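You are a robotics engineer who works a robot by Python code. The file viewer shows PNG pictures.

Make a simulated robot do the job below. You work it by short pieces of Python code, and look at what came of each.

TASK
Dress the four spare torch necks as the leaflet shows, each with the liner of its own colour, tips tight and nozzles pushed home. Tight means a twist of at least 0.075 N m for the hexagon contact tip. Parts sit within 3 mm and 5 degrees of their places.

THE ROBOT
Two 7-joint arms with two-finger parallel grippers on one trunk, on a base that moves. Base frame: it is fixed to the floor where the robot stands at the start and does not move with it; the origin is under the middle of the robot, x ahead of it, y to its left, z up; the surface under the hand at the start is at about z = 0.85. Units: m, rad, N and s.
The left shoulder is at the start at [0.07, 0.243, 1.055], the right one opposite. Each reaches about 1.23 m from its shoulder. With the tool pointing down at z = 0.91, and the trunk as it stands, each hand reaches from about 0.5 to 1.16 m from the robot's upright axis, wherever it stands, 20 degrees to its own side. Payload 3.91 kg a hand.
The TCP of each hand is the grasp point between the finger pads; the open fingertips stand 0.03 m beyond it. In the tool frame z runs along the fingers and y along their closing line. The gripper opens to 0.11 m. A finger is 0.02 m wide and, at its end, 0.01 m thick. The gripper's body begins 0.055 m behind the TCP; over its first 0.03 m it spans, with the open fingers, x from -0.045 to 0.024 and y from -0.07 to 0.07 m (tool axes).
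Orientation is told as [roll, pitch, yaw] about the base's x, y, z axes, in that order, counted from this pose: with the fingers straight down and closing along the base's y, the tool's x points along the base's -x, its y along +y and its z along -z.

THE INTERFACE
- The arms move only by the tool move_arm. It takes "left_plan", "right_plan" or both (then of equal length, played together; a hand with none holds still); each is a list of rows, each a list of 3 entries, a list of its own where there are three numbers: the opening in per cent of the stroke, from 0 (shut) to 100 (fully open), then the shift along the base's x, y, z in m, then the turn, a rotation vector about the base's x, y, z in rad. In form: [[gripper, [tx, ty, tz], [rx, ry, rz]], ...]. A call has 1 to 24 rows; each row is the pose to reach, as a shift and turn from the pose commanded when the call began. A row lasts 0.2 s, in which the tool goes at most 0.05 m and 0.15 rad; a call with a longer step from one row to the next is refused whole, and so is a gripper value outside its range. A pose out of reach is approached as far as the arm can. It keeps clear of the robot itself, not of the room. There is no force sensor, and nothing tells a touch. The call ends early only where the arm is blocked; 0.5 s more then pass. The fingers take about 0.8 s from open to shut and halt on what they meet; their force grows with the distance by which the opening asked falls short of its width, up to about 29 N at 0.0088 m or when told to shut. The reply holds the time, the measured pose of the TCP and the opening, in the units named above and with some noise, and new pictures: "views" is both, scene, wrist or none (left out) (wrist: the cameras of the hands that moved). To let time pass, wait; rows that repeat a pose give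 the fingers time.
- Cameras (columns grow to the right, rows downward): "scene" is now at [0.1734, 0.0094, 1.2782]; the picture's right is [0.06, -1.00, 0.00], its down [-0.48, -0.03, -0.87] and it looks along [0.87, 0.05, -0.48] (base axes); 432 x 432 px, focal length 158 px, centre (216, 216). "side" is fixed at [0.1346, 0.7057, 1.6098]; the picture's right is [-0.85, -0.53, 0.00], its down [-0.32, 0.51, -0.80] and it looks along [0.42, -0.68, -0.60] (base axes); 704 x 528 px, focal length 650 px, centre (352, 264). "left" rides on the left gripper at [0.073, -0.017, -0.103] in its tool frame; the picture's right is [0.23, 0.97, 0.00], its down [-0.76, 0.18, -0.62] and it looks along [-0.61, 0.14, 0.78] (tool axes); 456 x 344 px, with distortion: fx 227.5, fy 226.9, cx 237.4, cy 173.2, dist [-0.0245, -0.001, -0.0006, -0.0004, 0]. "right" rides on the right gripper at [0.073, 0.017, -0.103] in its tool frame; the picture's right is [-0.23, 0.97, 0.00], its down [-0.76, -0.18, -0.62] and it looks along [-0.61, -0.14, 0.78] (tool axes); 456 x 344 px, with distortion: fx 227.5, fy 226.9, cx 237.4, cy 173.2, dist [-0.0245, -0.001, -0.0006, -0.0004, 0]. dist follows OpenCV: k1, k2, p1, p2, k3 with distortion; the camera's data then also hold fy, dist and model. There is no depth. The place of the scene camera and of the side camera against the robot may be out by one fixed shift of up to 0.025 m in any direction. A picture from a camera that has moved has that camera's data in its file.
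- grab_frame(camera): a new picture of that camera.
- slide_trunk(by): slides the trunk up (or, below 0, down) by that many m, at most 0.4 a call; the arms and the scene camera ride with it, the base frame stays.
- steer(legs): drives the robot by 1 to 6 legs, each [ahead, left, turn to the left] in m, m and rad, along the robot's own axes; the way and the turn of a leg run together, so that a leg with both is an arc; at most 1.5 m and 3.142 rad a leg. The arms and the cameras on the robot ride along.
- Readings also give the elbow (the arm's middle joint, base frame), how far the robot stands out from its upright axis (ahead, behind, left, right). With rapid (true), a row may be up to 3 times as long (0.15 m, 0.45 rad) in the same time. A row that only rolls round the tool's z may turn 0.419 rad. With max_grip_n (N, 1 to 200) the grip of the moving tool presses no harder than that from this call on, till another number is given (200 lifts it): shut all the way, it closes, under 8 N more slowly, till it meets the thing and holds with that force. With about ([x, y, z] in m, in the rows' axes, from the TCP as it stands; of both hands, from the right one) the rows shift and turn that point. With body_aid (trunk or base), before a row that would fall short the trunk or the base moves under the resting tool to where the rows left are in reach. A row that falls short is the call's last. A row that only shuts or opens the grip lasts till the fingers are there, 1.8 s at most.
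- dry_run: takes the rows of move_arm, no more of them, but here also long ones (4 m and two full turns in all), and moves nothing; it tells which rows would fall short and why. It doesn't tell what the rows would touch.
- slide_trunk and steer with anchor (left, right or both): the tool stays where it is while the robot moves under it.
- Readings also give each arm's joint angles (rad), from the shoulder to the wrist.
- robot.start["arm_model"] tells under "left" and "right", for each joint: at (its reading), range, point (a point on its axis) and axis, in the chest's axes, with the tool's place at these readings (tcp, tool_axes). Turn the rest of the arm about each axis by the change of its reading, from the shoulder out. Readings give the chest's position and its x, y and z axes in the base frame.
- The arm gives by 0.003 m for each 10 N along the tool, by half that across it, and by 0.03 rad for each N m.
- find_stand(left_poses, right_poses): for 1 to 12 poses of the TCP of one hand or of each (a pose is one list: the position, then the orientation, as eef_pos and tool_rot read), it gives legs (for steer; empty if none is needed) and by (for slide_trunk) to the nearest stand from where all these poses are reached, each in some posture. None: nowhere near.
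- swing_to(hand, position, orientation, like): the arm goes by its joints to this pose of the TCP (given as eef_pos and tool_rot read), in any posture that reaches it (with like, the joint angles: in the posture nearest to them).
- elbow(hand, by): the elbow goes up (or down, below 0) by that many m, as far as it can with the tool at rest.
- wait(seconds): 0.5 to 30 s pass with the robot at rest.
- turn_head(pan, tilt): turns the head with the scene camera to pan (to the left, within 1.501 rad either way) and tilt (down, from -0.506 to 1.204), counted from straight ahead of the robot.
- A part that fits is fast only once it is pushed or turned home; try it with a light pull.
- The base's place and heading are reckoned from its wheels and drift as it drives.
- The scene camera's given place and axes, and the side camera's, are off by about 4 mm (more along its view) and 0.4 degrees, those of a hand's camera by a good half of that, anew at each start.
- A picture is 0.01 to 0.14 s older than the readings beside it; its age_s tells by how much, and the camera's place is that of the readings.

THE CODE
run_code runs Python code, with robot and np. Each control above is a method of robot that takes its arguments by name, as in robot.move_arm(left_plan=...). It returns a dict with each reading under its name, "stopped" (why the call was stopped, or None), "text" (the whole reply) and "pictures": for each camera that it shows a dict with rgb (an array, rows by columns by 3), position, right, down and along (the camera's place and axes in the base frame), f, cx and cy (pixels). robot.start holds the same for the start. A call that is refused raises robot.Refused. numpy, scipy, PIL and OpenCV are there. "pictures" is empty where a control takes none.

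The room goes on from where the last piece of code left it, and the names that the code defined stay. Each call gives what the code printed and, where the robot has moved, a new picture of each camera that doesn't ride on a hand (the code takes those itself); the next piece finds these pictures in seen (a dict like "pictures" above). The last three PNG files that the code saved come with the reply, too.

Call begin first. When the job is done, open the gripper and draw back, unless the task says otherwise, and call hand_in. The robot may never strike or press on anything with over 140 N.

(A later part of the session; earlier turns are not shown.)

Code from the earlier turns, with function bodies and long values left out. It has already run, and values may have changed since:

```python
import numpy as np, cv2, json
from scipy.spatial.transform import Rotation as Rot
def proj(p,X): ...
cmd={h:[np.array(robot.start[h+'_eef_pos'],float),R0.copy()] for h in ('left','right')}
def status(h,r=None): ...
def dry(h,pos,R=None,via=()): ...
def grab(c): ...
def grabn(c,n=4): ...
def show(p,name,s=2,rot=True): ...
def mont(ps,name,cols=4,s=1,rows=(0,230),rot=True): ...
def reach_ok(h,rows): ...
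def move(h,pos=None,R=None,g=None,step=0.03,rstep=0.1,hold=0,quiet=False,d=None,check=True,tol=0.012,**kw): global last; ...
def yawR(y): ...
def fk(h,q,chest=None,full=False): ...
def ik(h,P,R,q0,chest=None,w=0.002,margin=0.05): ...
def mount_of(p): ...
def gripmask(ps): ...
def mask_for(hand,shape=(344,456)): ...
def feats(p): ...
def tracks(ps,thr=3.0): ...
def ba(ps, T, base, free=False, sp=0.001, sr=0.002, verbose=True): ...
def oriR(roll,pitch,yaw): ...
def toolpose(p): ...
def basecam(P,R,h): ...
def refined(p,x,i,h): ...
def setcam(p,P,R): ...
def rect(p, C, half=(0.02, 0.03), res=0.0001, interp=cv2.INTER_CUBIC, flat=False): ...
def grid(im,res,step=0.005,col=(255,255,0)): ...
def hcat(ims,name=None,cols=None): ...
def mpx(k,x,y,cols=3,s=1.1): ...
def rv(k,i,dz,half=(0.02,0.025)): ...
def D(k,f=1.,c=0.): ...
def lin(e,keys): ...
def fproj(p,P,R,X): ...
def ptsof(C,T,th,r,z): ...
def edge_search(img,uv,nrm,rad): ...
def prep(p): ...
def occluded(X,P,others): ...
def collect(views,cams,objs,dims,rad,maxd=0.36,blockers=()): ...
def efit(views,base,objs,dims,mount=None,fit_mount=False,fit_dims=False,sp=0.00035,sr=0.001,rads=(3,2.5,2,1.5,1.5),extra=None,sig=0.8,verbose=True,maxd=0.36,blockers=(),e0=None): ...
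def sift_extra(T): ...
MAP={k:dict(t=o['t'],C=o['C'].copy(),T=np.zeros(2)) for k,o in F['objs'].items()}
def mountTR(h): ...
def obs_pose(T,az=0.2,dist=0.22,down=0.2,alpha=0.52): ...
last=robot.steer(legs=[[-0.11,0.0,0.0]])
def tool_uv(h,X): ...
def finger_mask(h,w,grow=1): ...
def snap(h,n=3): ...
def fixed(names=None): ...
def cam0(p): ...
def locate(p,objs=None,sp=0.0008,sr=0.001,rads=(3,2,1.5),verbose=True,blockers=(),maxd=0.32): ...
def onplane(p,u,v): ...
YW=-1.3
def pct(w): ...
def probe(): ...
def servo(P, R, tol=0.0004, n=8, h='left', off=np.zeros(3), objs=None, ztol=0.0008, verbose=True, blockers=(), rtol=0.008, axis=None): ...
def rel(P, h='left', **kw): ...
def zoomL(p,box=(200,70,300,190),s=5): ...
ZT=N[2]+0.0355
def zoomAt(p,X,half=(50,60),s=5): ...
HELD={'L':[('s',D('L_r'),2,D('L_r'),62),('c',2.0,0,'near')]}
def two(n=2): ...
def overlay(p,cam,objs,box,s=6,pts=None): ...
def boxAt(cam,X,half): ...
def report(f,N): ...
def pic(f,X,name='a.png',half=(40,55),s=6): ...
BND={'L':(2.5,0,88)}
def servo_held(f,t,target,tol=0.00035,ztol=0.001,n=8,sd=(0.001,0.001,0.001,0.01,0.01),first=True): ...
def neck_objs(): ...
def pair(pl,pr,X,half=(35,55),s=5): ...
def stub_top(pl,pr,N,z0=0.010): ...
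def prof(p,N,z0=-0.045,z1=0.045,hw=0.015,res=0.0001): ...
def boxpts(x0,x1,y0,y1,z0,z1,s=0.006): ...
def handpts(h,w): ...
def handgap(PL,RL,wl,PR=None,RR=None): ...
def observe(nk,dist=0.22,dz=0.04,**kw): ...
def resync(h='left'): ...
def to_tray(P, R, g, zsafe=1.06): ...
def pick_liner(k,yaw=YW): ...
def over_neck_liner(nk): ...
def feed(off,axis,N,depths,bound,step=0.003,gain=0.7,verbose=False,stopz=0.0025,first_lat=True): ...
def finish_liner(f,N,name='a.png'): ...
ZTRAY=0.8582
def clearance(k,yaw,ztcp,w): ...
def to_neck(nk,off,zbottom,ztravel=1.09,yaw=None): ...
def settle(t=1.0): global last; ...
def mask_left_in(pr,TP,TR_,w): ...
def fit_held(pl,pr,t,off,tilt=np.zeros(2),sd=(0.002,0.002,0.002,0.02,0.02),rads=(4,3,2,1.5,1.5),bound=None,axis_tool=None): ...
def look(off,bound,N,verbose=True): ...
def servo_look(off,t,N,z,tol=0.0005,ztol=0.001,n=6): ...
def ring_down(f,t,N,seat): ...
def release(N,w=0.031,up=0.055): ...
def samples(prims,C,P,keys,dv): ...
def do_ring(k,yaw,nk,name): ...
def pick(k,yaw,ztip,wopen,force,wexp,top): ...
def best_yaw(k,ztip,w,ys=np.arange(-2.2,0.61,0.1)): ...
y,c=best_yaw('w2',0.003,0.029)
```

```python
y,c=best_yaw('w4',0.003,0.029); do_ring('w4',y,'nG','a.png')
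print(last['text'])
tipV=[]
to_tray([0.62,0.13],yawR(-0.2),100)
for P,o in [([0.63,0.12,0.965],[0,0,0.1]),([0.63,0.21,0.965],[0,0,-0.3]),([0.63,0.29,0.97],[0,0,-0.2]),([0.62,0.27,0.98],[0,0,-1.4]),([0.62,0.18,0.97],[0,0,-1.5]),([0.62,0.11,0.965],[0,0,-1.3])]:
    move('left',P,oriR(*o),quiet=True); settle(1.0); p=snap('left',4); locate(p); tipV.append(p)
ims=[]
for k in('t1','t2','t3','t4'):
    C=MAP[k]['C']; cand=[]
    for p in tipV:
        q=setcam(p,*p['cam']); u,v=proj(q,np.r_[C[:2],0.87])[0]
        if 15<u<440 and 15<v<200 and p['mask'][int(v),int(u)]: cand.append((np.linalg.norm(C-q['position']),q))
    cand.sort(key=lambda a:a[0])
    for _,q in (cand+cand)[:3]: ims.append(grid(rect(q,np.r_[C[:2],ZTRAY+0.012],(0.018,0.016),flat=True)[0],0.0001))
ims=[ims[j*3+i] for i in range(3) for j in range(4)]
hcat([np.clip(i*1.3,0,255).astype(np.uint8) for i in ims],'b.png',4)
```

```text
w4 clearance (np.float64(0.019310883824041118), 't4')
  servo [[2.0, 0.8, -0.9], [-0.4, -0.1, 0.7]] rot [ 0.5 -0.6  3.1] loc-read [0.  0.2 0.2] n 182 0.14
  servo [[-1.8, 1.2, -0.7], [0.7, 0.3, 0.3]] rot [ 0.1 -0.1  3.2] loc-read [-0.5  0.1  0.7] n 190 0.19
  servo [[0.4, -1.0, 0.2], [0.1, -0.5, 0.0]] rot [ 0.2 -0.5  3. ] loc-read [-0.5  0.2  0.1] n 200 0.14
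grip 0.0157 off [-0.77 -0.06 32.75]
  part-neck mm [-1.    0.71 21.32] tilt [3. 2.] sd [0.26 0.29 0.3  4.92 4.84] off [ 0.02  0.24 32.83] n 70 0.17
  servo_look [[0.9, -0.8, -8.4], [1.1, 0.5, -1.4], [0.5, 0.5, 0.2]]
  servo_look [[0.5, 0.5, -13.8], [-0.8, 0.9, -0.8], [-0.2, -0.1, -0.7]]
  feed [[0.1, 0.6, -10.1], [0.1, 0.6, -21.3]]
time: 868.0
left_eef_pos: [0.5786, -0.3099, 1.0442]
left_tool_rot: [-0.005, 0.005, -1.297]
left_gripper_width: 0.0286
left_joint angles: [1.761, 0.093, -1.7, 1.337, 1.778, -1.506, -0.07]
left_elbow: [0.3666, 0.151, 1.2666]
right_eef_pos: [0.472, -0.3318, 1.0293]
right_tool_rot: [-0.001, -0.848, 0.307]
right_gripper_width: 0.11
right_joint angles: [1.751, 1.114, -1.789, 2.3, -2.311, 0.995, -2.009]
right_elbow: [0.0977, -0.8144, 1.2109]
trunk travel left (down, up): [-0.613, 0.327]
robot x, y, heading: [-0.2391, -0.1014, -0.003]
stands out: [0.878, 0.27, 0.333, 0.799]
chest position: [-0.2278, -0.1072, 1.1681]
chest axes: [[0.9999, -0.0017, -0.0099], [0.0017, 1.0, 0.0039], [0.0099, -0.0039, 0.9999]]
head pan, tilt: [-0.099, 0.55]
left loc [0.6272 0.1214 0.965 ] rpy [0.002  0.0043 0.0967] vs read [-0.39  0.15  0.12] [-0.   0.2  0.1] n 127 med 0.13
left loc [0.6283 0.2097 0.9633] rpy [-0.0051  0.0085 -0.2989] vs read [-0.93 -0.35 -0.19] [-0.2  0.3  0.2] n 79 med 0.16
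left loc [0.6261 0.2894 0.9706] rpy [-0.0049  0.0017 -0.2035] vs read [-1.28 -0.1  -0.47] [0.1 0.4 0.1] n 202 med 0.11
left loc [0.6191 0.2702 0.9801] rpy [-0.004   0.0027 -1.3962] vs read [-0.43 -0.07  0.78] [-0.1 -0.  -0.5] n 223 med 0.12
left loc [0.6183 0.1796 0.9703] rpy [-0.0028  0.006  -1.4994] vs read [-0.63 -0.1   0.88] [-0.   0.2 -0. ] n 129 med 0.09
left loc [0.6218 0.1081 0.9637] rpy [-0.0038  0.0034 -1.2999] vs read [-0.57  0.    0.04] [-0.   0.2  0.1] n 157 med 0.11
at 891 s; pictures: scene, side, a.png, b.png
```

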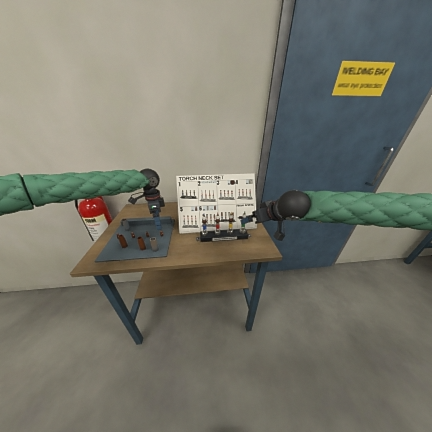

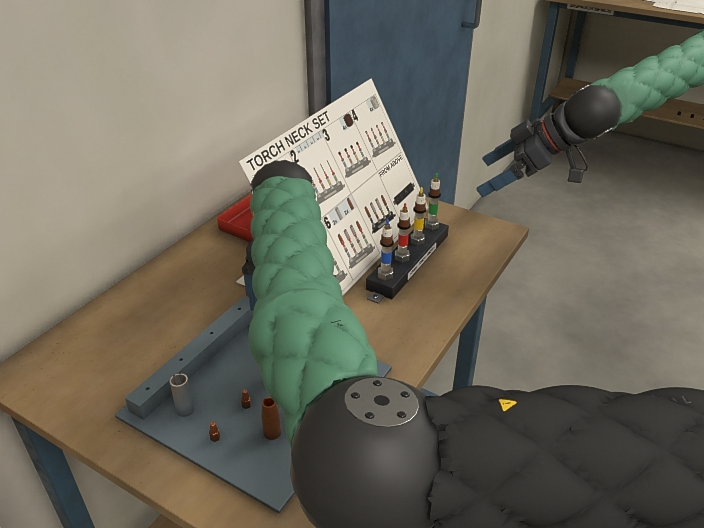

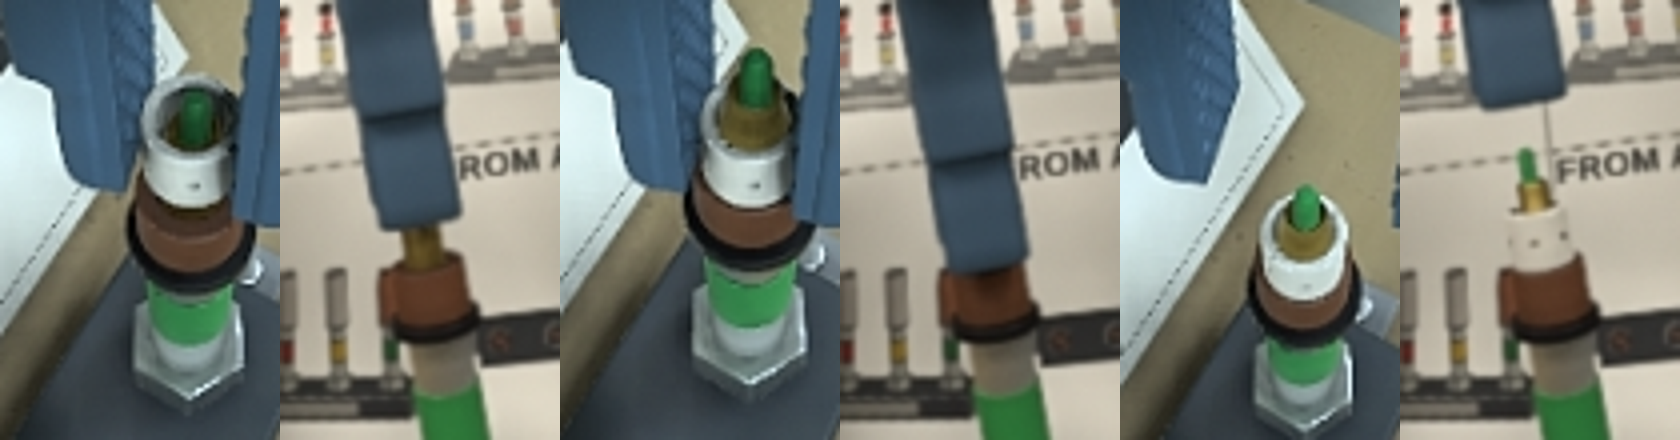

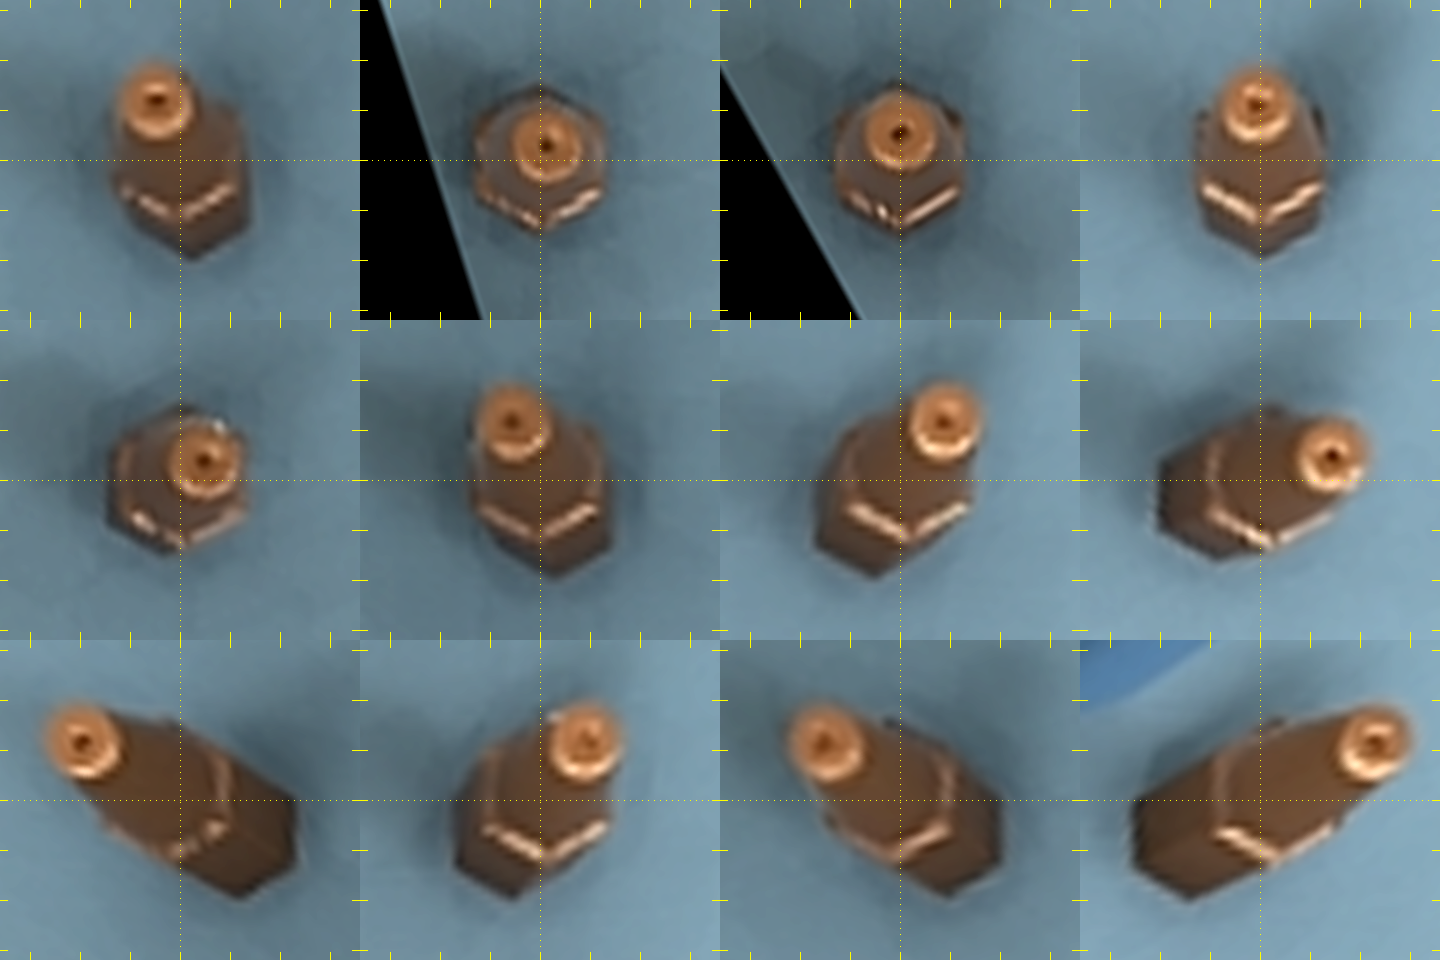

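```python
for k in('t1','t2','t3','t4'): print(k,[(y,clearance(k,y,ZTRAY+0.033,0.026)) for y in (0,-1.047,-2.094)])
N=MAP['nG']['C']
for dist in (0.24,0.26,0.28):
    PR,RR=obs_pose(N+[0,0,0.04],dist=dist); print(dist,[round(handgap(N+[0,0,0.028+0.033],yawR(y),0.026,PR,RR)*1000) for y in np.arange(1.6,-4.3,-0.4)])
HELD['t']=[('c',D('t_rt'),30.0,'all'),('s',D('t_rc'),18,D('t_rt'),30.0)]
move('left',[0.62,0.11,1.04],quiet=True)
observe('nG',dist=0.26)
off,ax,ps=pick('t4',-1.047,0.003,0.026,15,(0.0095,0.0145),0.030)
hcat([zoomL(x,(210,90,290,180),5) for x in ps],'a.png')
```

```text
t1 [(0, (np.float64(0.025609676970009577), 'g2')), (-1.047, (np.float64(0.02200000000000013), 'c1')), (-2.094, (np.float64(0.02200000000000013), 'g2'))]
t2 [(0, (np.float64(0.025605483889886784), 'g2')), (-1.047, (np.float64(0.022716056804798428), 'g2')), (-2.094, (np.float64(0.018232616211158167), 'c1'))]
t3 [(0, (np.float64(0.02953183701903863), 't2')), (-1.047, (np.float64(0.022985796784757748), 'c2')), (-2.094, (np.float64(0.02200000000000013), 'c2'))]
t4 [(0, (np.float64(0.024628086383831384), 'leaflet')), (-1.047, (np.float64(0.03279876334599141), 'g1')), (-2.094, (np.float64(0.024057844539079734), 'g1'))]
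0.24 [45, 47, 19, 10, 5, 10, 33, 45, 38, 37, 48, 60, 46, 38, 37]
0.26 [64, 66, 38, 28, 21, 28, 52, 56, 53, 57, 58, 70, 56, 53, 57]
0.28 [73, 78, 57, 48, 41, 47, 70, 66, 62, 76, 69, 83, 67, 62, 70]
t4 clearance (np.float64(0.03279876334599141), 'g1')
  servo [[-1.3, 1.1, 1.7], [0.5, 0.2, -0.3]] rot [-1.3 -3.1  2.4] loc-read [-0.1  0.6  0. ] n 76 0.12
  servo [[1.3, 1.6, -0.9], [0.8, 0.1, -0.2]] rot [-0.7 -2.8  2.4] loc-read [ 0.1 -0.6  0.2] n 102 0.19
  servo [[1.5, -0.9, -0.4], [-0.5, -0.0, 0.1]] rot [-0.4 -2.   3.1] loc-read [-1.  -0.2  0.1] n 99 0.22
grip 0.0123 off [ 0.54 -0.67 33.28]
at 913 s; pictures: scene, side, a.png
```

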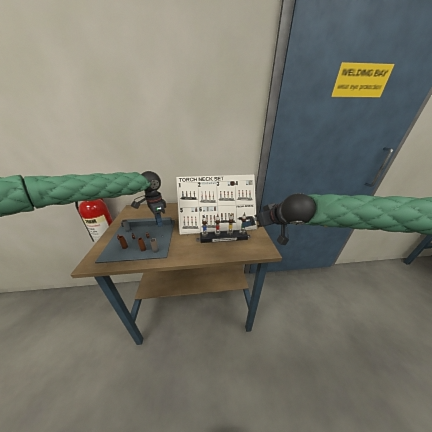

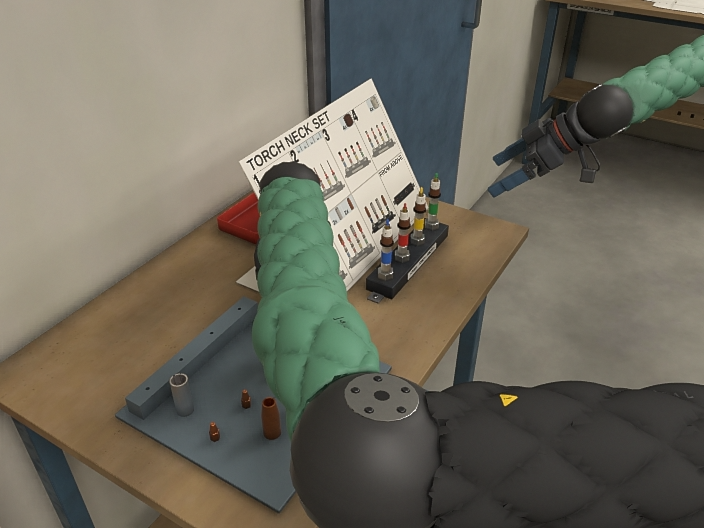

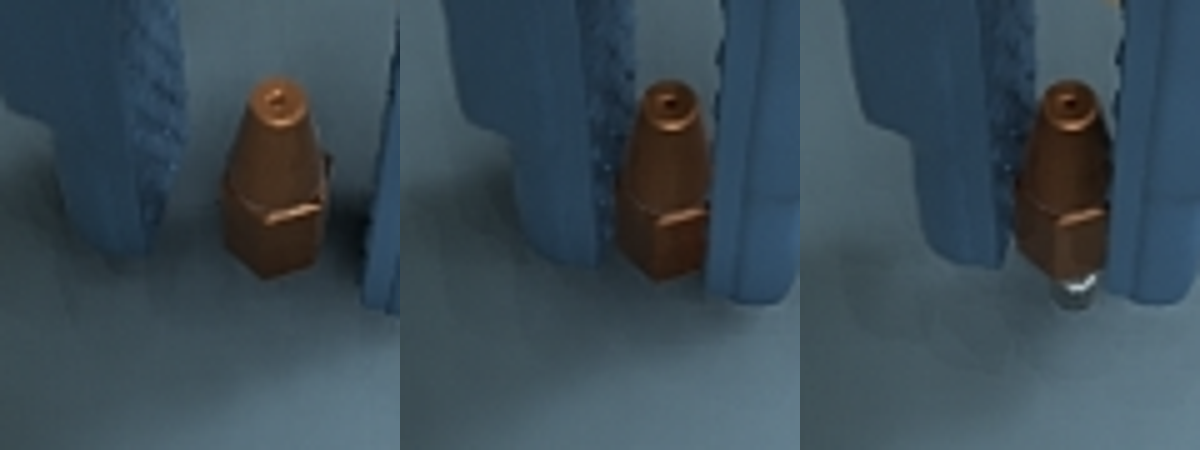

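```python
to_neck('nG',off,ZT+0.024); settle(0.8)
f=fit_held(*two(3),'t',off,axis_tool=ax,sd=(0.001,0.001,0.0007,0.01,0.01),rads=(2.5,2,1.5,1.5)); report(f,N); pic(f,[N[0],N[1],1.015],'a.png',half=(30,45),s=8)
print(handgap(cmd['left'][0],yawR(0.27),0.013),[round(handgap(cmd['left'][0],yawR(y),0.013),3) for y in (-0.8,-0.4,0)])
move('left',R=yawR(0.27),quiet=True); settle(0.8)
f2=fit_held(*two(3),'t',off,axis_tool=ax,sd=(0.001,0.001,0.0007,0.01,0.01),rads=(2.5,2,1.5,1.5)); report(f2,N); pic(f2,[N[0],N[1],1.015],'b.png',half=(30,45),s=8)
```

```text
part-neck mm [-0.48 -2.11 23.44] tilt [ 5. -6.] sd [0.45 0.56 0.64 9.62 9.7 ] off [ 0.51  0.2  33.29] n 12 0.2
0.04232377677008071 [np.float64(0.061), np.float64(0.043), np.float64(0.038)]
  part-neck mm [-1.97 -2.37 24.37] tilt [ 6. -0.] sd [0.47 0.38 0.33 9.64 9.58] off [ 0.64 -0.   32.95] n 31 0.14
at 928 s; pictures: scene, side, a.png, b.png
```

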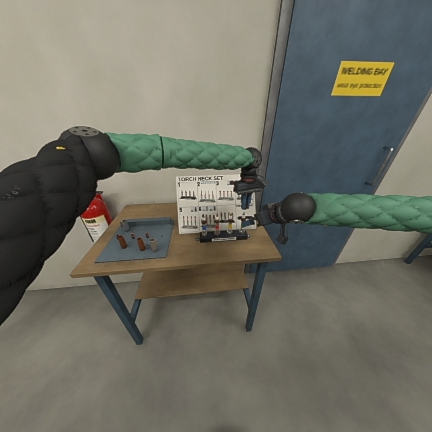

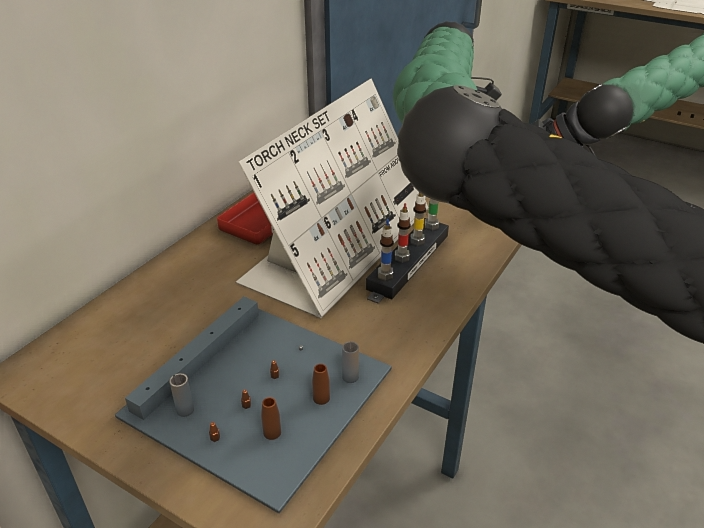

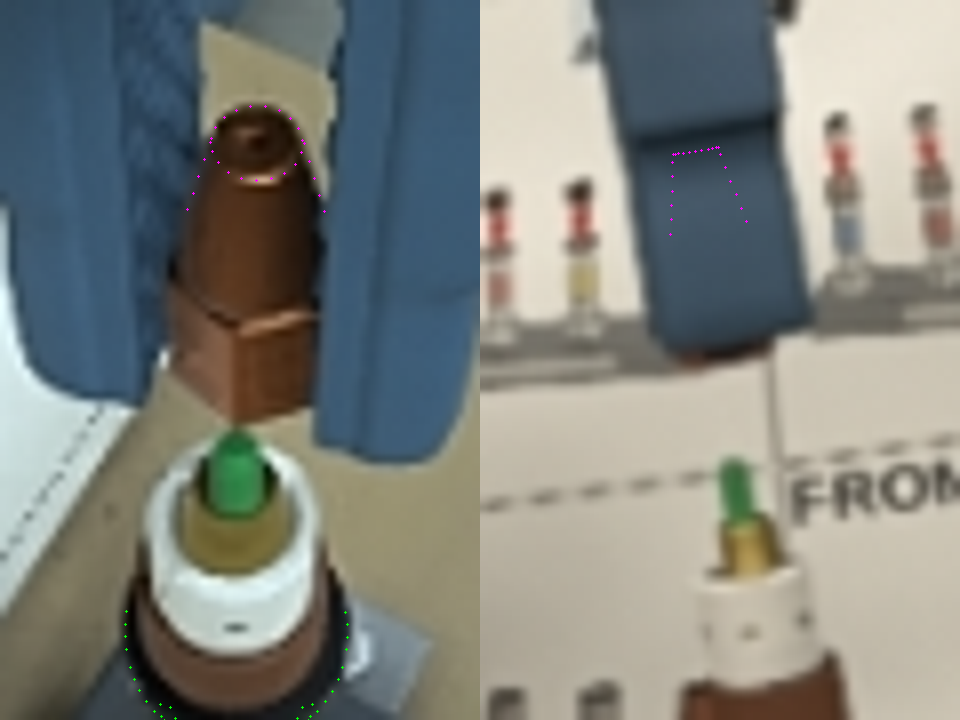

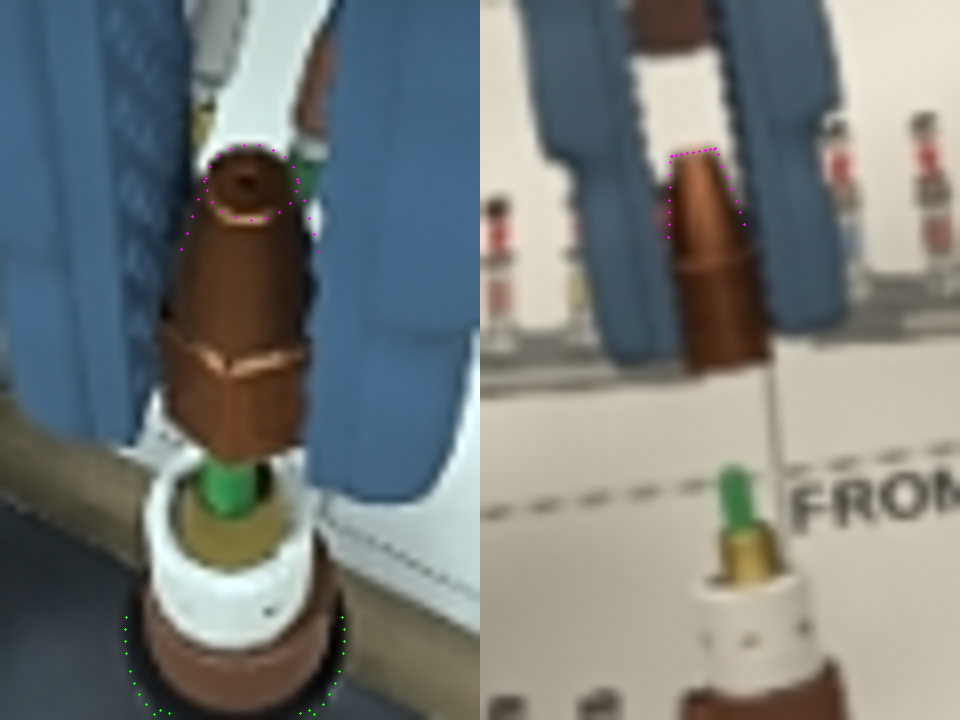

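```python
off=np.array([0.0006,0.00012,0.0331])
move('left',R=yawR(YW),quiet=True); settle(0.8)
servo_look(off,'t',N,0.013,tol=0.0008,ztol=0.0012)
pl,pr,e=servo_look(off,'t',N,0.002,tol=0.00035,ztol=0.0008,n=10); ims=[pair(pl,pr,[N[0],N[1],0.99],(25,35),6)]
z0=(pl['loc'][0]-cmd['left'][0])[2]
for i in range(8):
    move('left',d=np.r_[-0.5*np.clip(e[:2],-0.001,0.001)*(i>0),-0.0015],step=0.0008,quiet=True,hold=1)
    pl,pr,e=look(off,BND['t'],N); lag=(pl['loc'][0]-cmd['left'][0])[2]-z0; print('   lag',round(lag*1000,2))
    ims.append(pair(pl,pr,[N[0],N[1],0.99],(25,35),6))
    if lag>0.0015 or e[2]<-0.0075: break
ims=ims[-5:]
hcat([a[0] for a in ims]+[a[1] for a in ims],'a.png',len(ims))
```

```text
servo_look [[0.7, 1.2, -11.8], [0.5, -0.0, 0.8]]
  servo_look [[0.5, -0.0, -10.3], [-0.2, 0.7, -0.2], [-0.1, 0.7, -0.2], [0.2, 0.4, 0.3], [0.3, -0.4, 0.3], [0.3, -0.4, 0.3], [0.3, -0.4, 0.3], [-0.0, 0.7, 0.4], [-0.3, 0.8, 0.2], [-0.5, 0.7, -1.3], [-0.4, 0.0, -0.7]]
  part-neck [0.05 0.12 1.29] rpy [-0.005  0.008 -1.3  ] w 0.0122 read-cmd [-0.5 -2.3  0.7] loc-read [-0.1 -0.3 -0. ] n 152
   lag 0.05
  part-neck [-0.29  0.57  0.04] rpy [-0.004  0.009 -1.3  ] w 0.0122 read-cmd [-1.3 -1.7  0.9] loc-read [ 0.4 -0.3 -0. ] n 153
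   lag 0.29
  part-neck [-0.01  0.3  -1.35] rpy [-0.003  0.008 -1.3  ] w 0.0122 read-cmd [-0.5 -2.2  1. ] loc-read [-0.3  0.1  0. ] n 153
   lag 0.4
  part-neck [ 0.01  0.3  -1.41] rpy [-0.002  0.01  -1.299] w 0.0122 read-cmd [-0.5 -2.1  2.5] loc-read [-0.3  0.1 -0.1] n 155
   lag 1.85
at 953 s; pictures: scene, side, a.png
```

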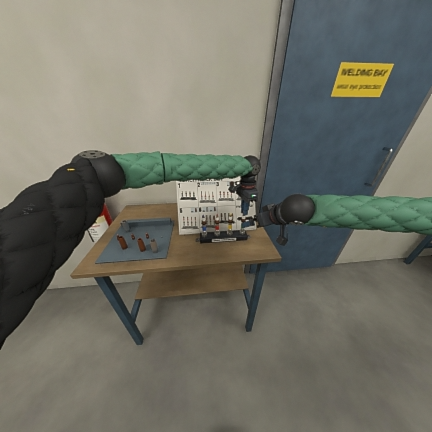

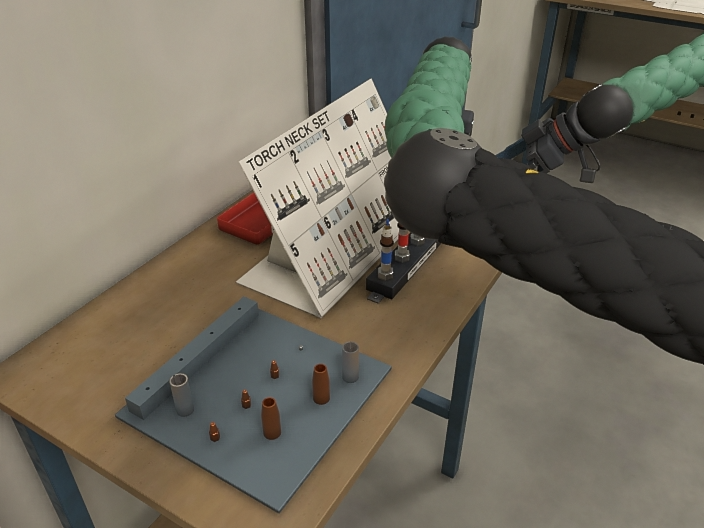

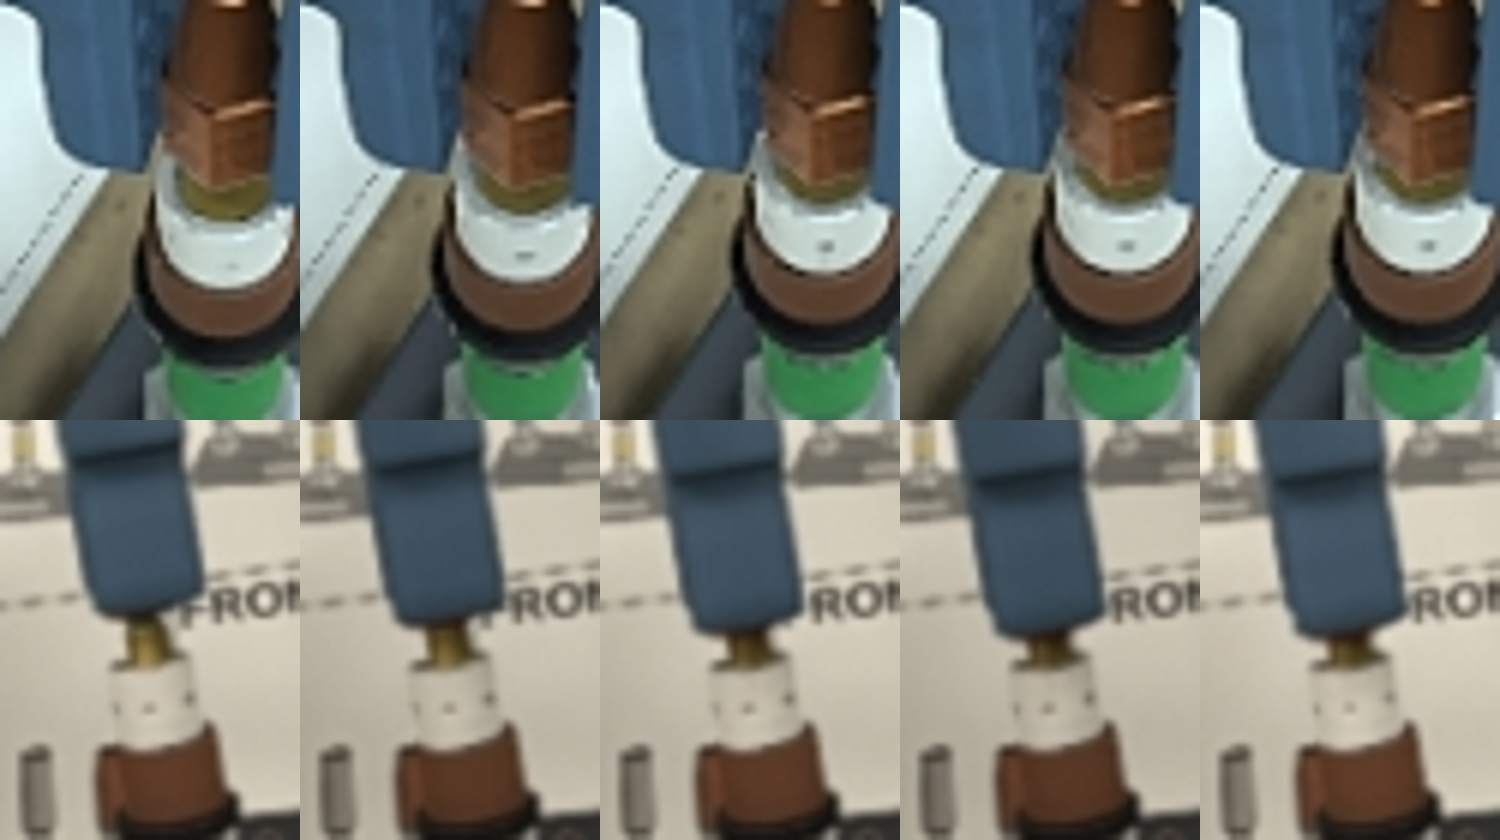

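```python
def cyaw(): return YAWC[0]
YAWC=[YW]
def turn(dy,off,dz=0,lat=(0,0),rstep=0.12,**kw):
    R1=cmd['left'][1]; R2=Rot.from_euler('z',dy).as_matrix()@R1
    move('left',d=(R1-R2)@off+np.r_[lat,dz],R=R2,rstep=rstep,quiet=True,**kw); YAWC[0]+=dy
def tipzoom(pl,s=5): return zoomL(pl,(226,108,276,178),s)
def screw_log(off,N):
    pl,pr,e=look(off,BND['t'],N,False); lag=(pl['loc'][0]-cmd['left'][0])[2]-z0
    yerr=Rot.from_matrix(pl['loc'][1]@cmd['left'][1].T).as_rotvec()
    print(f"yaw {cyaw():.2f} tip {(e*1000).round(2)} lag {lag*1000:.2f} w {pl['w']} rot err {(yerr*1000).round(1)} q7 {pl['q'][6]} n {len(pl['fit']['pts'][0])}")
    return pl,pr,e,lag
ims=[]; lag=0.0018
for i in range(5):
    turn(-0.52,off,dz=float(np.clip(lag-0.0015,-0.0008,0.001)),lat=-0.4*np.clip(e[:2],-0.001,0.001))
    pl,pr,e,lag=screw_log(off,N); ims.append((tipzoom(pl,6),zoomAt(pr,[N[0],N[1],0.99],(25,35),6)))
hcat([a[0] for a in ims]+[a[1] for a in ims],'a.png',len(ims))
```

```text
yaw -1.82 tip [ 0.11  0.27 -1.24] lag 1.72 w 0.0122 rot err [ 3.2 -2.8  0.1] q7 -0.585 n 98
yaw -2.34 tip [ 0.24  0.31 -0.84] lag 1.90 w 0.0122 rot err [-0.  -6.6  5. ] q7 -1.094 n 151
yaw -2.86 tip [ 0.35  0.28 -1.08] lag 1.26 w 0.0122 rot err [-2.9 -3.2  4.5] q7 -1.614 n 210
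yaw -3.38 tip [ 0.32  0.03 -1.34] lag 1.23 w 0.0122 rot err [-4.2 -3.9  0.3] q7 -2.135 n 293
yaw -3.90 tip [ 0.23 -0.37 -1.7 ] lag 1.15 w 0.0122 rot err [-4.2 -3.5 -0.1] q7 -2.655 n 229
at 963 s; pictures: scene, side, a.png
```

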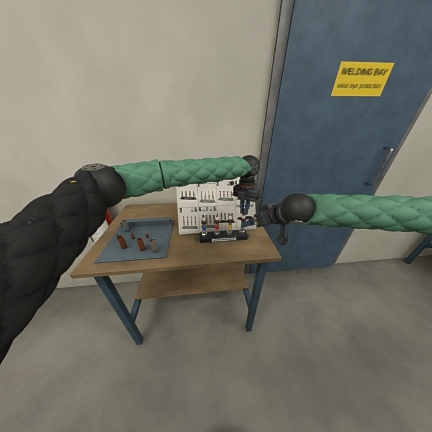

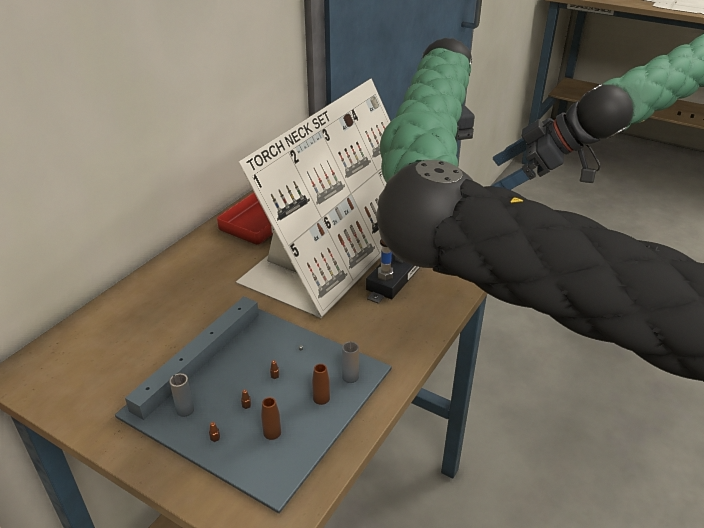

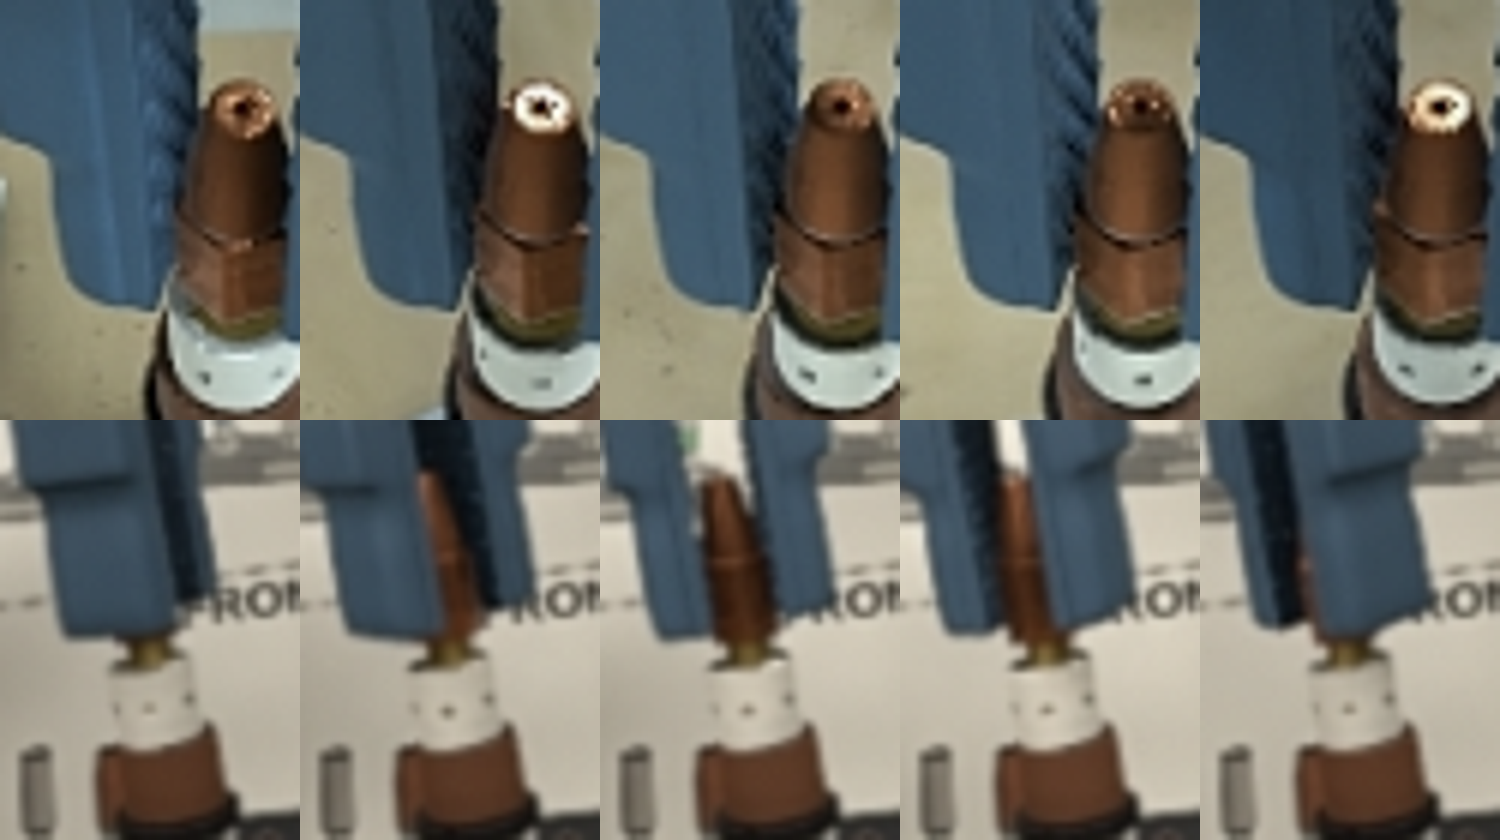

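```python
for dz in (0.0012,0.001,0.001):
    move('left',d=[0,0,dz],quiet=True,hold=1); pl,pr,e,lag=screw_log(off,N)
move('left',d=[0,0,-0.0022],quiet=True,hold=1,step=0.001); pl,pr,e,lag=screw_log(off,N)
```

```text
yaw -3.90 tip [ 0.23 -0.36 -1.68] lag -0.03 w 0.0122 rot err [-4.1 -3.5 -0.1] q7 -2.653 n 229
yaw -3.90 tip [ 0.25 -0.34 -1.66] lag -1.02 w 0.0122 rot err [-4.6 -3.7 -0.9] q7 -2.653 n 229
yaw -3.90 tip [ 0.29 -0.36 -1.69] lag -2.04 w 0.0122 rot err [-4.  -3.4 -0.1] q7 -2.653 n 229
yaw -3.90 tip [ 0.26 -0.31 -1.72] lag 0.13 w 0.0122 rot err [-3.6 -2.6  0. ] q7 -2.656 n 229
at 968 s; pictures: scene, side
```

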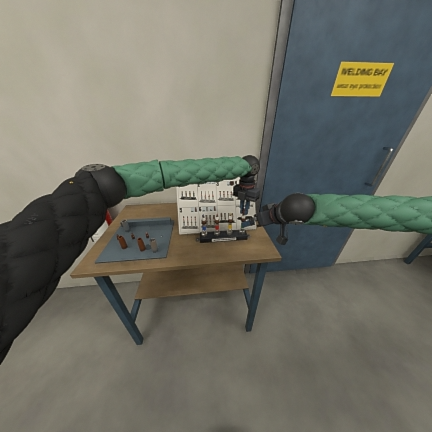

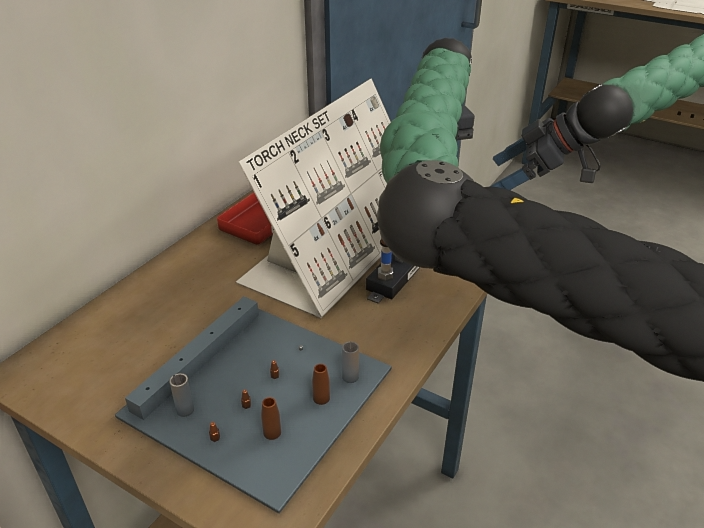

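```python
OFFT=np.array([0.0,0.00012,0.0331])
def regrip(N,ztip,dy=5*np.pi/3,force=20,offold=None):
    global z0
    move('left',g=pct(0.025),hold=2,quiet=True)
    if offold is not None: move('left',d=cmd['left'][1]@(offold-OFFT),quiet=True)
    turn(dy,OFFT,rstep=0.14,dz=0.0005); settle(0.5)
    pl,pr,e=servo_look(OFFT,'t',N,ztip,tol=0.0005,ztol=0.0006,n=6)
    z0=(pl['loc'][0]-cmd['left'][0])[2]; before=pl
    move('left',g=0,hold=3,max_grip_n=force,quiet=True)
    return before,screw_log(OFFT,N)
def stroke(N,e,lag,w0,ymin=-4.0,dy=0.35,pitch=0.0012,verbose=False):
    out=[]
    while cyaw()-dy>=ymin-1e-6:
        turn(-dy,OFFT,dz=float(np.clip(0.6*(lag-0.0003),-0.0008,0.0008))-pitch*dy/2/np.pi,lat=-0.3*np.clip(e[:2],-0.001,0.001))
        pl,pr,e=look(OFFT,BND['t'],N,False); lag=(pl['loc'][0]-cmd['left'][0])[2]-z0
        out.append((pl,pr,e,lag,cyaw()))
        if pl['w']>w0+0.00035: break
    print('yaw',[round(o[4],2) for o in out]); print('z',[round(float(o[2][2])*1000,1) for o in out]); print('lag',[round(float(o[3])*1000,1) for o in out]); print('w',[round(o[0]['w']*1000,1) for o in out])
    print('lat',[round(float(np.linalg.norm(o[2][:2]))*1000,1) for o in out])
    return out
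observe('nG',dist=0.28)
b,(pl,pr,e,lag)=regrip(N,-0.0017,offold=off); w0=pl['w']; p0=pl
out=stroke(N,e,lag,w0)
hcat([tipzoom(x,5) for x in [b,p0]+[o[0] for o in out[-4:]]]+[zoomAt(x,[N[0],N[1],0.99],(25,35),5) for x in [pr,out[0][1]]+[o[1] for o in out[-4:]]],'a.png',6)
```

```text
Traceback (most recent call last):
  File "code57", line 23, in <module>
    b,(pl,pr,e,lag)=regrip(N,-0.0017,offold=off); w0=pl['w']; p0=pl
                    ~~~~~~^^^^^^^^^^^^^^^^^^^^^^
  File "code57", line 7, in regrip
    turn(dy,OFFT,rstep=0.14,dz=0.0005); settle(0.5)
    ~~~~^^^^^^^^^^^^^^^^^^^^^^^^^^^^^^
  File "code55", line 6, in turn
    move('left',d=(R1-R2)@off+np.r_[lat,dz],R=R2,rstep=rstep,quiet=True,**kw); YAWC[0]+=dy
    ~~~~^^^^^^^^^^^^^^^^^^^^^^^^^^^^^^^^^^^^^^^^^^^^^^^^^^^^^^^^^^^^^^^^^^^^^
  File "code9", line 14, in move
    if not ok: raise RuntimeError('would fall short: '+t)
               ^^^^^^^^^^^^^^^^^^^^^^^^^^^^^^^^^^^^^^^^^^
RuntimeError: would fall short: left hand would fall short: row 3, 4, 5, 6, 7, 8 (row 3: joint 7 at its end (1 is at the shoulder); short by 0.0 m and 0.052 rad; another posture of the arm reaches the last pose; with body_aid the robot looks for a place from which the rows are in reach)
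at 970 s; pictures: scene, side
```

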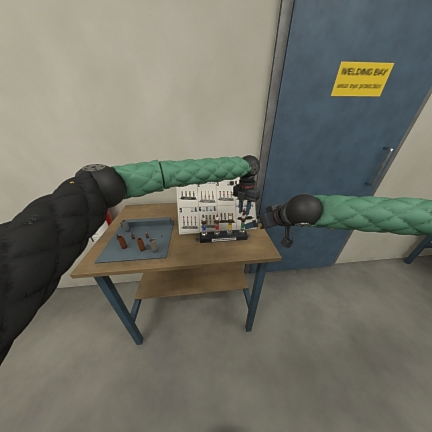

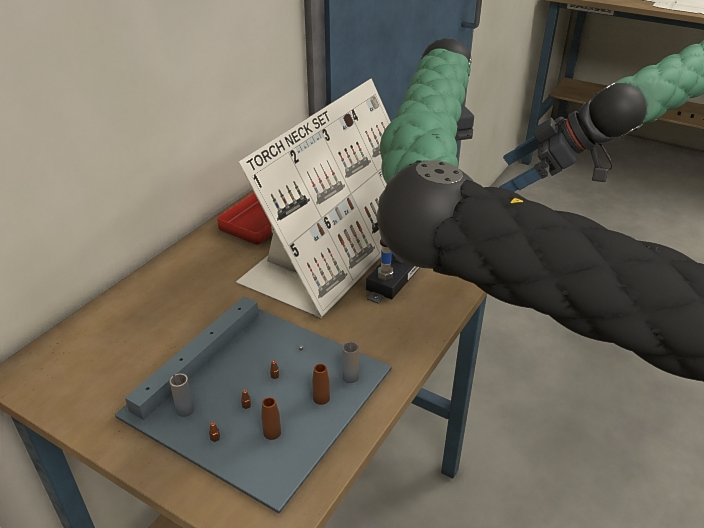

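```python
def turn(dy,off,dz=0,lat=(0,0),rstep=0.12,**kw):
    n=int(np.ceil(abs(dy)/2.0))
    for i in range(n):
        R1=cmd['left'][1]; R2=Rot.from_euler('z',dy/n).as_matrix()@R1
        move('left',d=(R1-R2)@off+np.r_[lat,dz]/n,R=R2,rstep=rstep,quiet=True,**kw); YAWC[0]+=dy/n
b,(pl,pr,e,lag)=regrip(N,-0.0017); w0=pl['w']; p0=pl
out=stroke(N,e,lag,w0)
def strokepic(b,p0,pr,out,name='a.png'):
    sel=(out[:1]*4+out)[-4:]
    hcat([tipzoom(x,5) for x in [b,p0]+[o[0] for o in sel]]+[zoomAt(x,[N[0],N[1],0.99],(25,35),5) for x in [pr,out[0][1]]+[o[1] for o in sel]],name,6)
strokepic(b,p0,pr,out)
```

```text
servo_look [[0.1, -0.2, 0.7], [0.7, -0.3, -0.9], [-0.4, -0.1, -0.4]]
yaw 1.34 tip [ 0.15 -0.45 -1.66] lag -0.37 w 0.0119 rot err [ 1.   1.2 -1.6] q7 2.527 n 79
yaw [0.99, 0.64, 0.29, -0.06, -0.41, -0.76, -1.11, -1.46, -1.81, -2.16, -2.51, -2.86, -3.21, -3.56, -3.91]
z [-2.1, -1.9, -1.8, -1.7, -2.0, -2.1, -2.1, -1.7, -1.6, -1.7, -2.1, -2.3, -2.8, -2.8, -3.1]
lag [-0.4, 0.4, 0.4, 0.5, 0.2, 0.3, 0.3, 0.7, 0.7, 0.4, 0.1, 0.1, -0.2, 0.1, 0.1]
w [11.9, 11.9, 11.9, 11.9, 11.9, 11.9, 11.9, 11.9, 11.9, 11.9, 11.9, 11.9, 11.9, 11.9, 11.9]
lat [0.1, 0.3, 0.3, 0.4, 0.3, 0.2, 0.3, 0.5, 0.6, 0.5, 0.3, 0.4, 0.4, 0.3, 0.3]
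at 1008 s; pictures: scene, side, a.png
```

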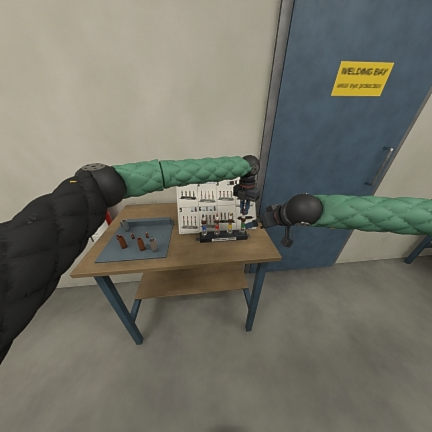

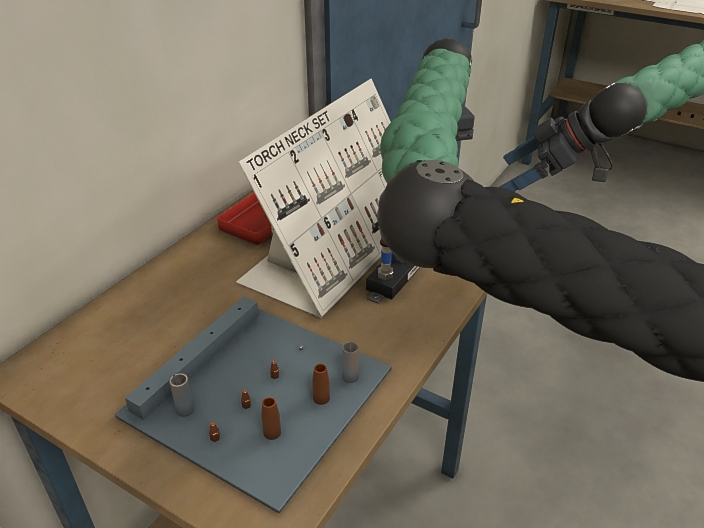

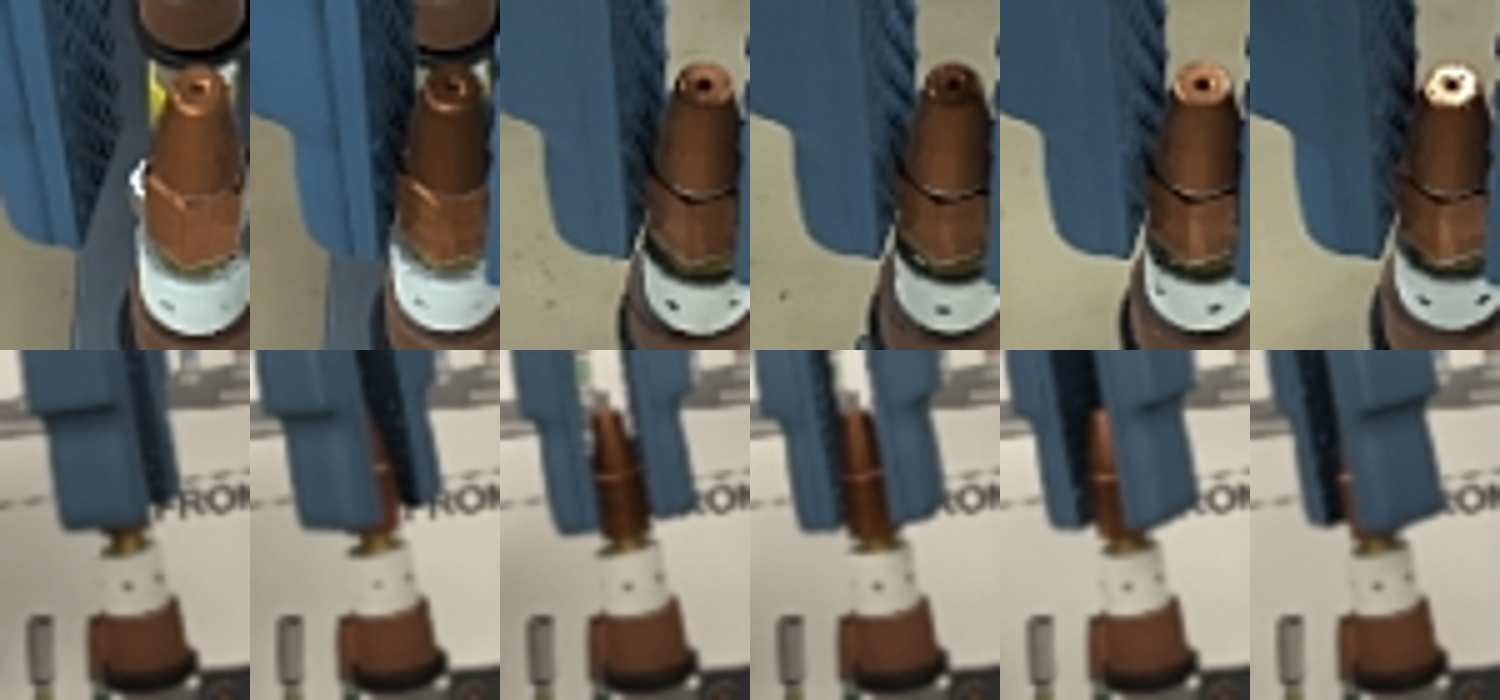

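```python
for k in range(3):
    zt=out[-1][2][2]
    b,(pl,pr,e,lag)=regrip(N,zt); w0=pl['w']; p0=pl
    if abs(w0-0.0119)>0.0003: print('odd width'); break
    out=stroke(N,e,lag,w0,pitch=0.0015)
    if out[-1][0]['w']>w0+0.00035: print('cam-out'); break
strokepic(b,p0,pr,out)
```

```text
servo_look [[0.0, 0.3, 0.1]]
yaw 1.32 tip [ 0.17 -0.17 -2.93] lag 0.19 w 0.012 rot err [-4.   0.1 -1.6] q7 2.517 n 79
yaw [0.97, 0.62, 0.27, -0.08, -0.43, -0.78, -1.13, -1.48, -1.83, -2.18, -2.53, -2.88, -3.23, -3.58, -3.93]
z [-2.6, -3.3, -3.4, -3.0, -3.2, -3.4, -3.5, -3.3, -3.1, -3.5, -4.0, -3.8, -3.8, -4.2, -4.3]
lag [0.7, -0.2, 0.2, 0.7, 0.3, 0.2, 0.3, 0.6, 0.6, 0.2, -0.2, 0.4, 0.4, 0.1, 0.2]
w [12.0, 12.1, 12.1, 12.1, 12.0, 12.0, 12.0, 12.0, 12.0, 12.0, 12.0, 12.1, 12.1, 12.1, 12.1]
lat [0.3, 0.1, 0.1, 0.2, 0.2, 0.1, 0.1, 0.3, 0.5, 0.2, 0.2, 0.2, 0.1, 0.2, 0.2]
  servo_look [[0.4, 1.5, -0.4], [-0.2, 0.2, 0.8], [-0.5, 0.3, -0.9], [0.0, -1.0, 0.5], [-0.1, -1.0, -1.0], [0.5, 0.2, -0.8], [0.0, 0.6, 1.0]]
yaw 1.31 tip [ 0.16 -0.5  -5.16] lag 0.14 w 0.0119 rot err [-5.5  2.4 -0.6] q7 2.505 n 80
yaw [0.96, 0.61, 0.26, -0.09, -0.44, -0.79, -1.14, -1.49, -1.84, -2.19, -2.54, -2.89, -3.24, -3.59, -3.94]
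z [-4.8, -5.2, -5.6, -5.5, -5.6, -5.6, -5.5, -5.7, -6.1, -5.3, -5.2, -5.8, -6.0, -6.3, -6.0]
lag [0.6, 0.2, -0.0, 0.3, 0.3, 0.4, 0.5, 0.3, -0.0, 1.0, 0.8, 0.0, 0.0, -0.0, 0.5]
w [11.9, 11.9, 11.9, 11.9, 11.9, 11.9, 11.9, 11.9, 11.9, 11.9, 11.9, 11.9, 11.9, 11.9, 11.9]
lat [0.7, 0.5, 0.2, 0.3, 0.3, 0.5, 0.5, 0.6, 0.3, 0.6, 0.7, 0.5, 0.4, 0.4, 0.5]
  servo_look [[0.4, 0.6, 1.1], [-0.1, -0.1, 0.1]]
yaw 1.29 tip [-0.    0.01 -5.76] lag 0.40 w 0.0118 rot err [-4.8 -1.3  3.3] q7 2.499 n 80
yaw [0.94, 0.59, 0.24, -0.11, -0.46, -0.81]
z [-6.0, -5.8, -6.0, -6.5, -6.3, -6.2]
lag [0.2, 0.6, 0.2, -0.1, 0.4, 0.5]
w [11.8, 11.8, 11.8, 11.8, 11.8, 13.1]
lat [0.1, 0.3, 0.2, 0.0, 0.0, 1.5]
cam-out
at 1112 s; pictures: scene, side, a.png
```

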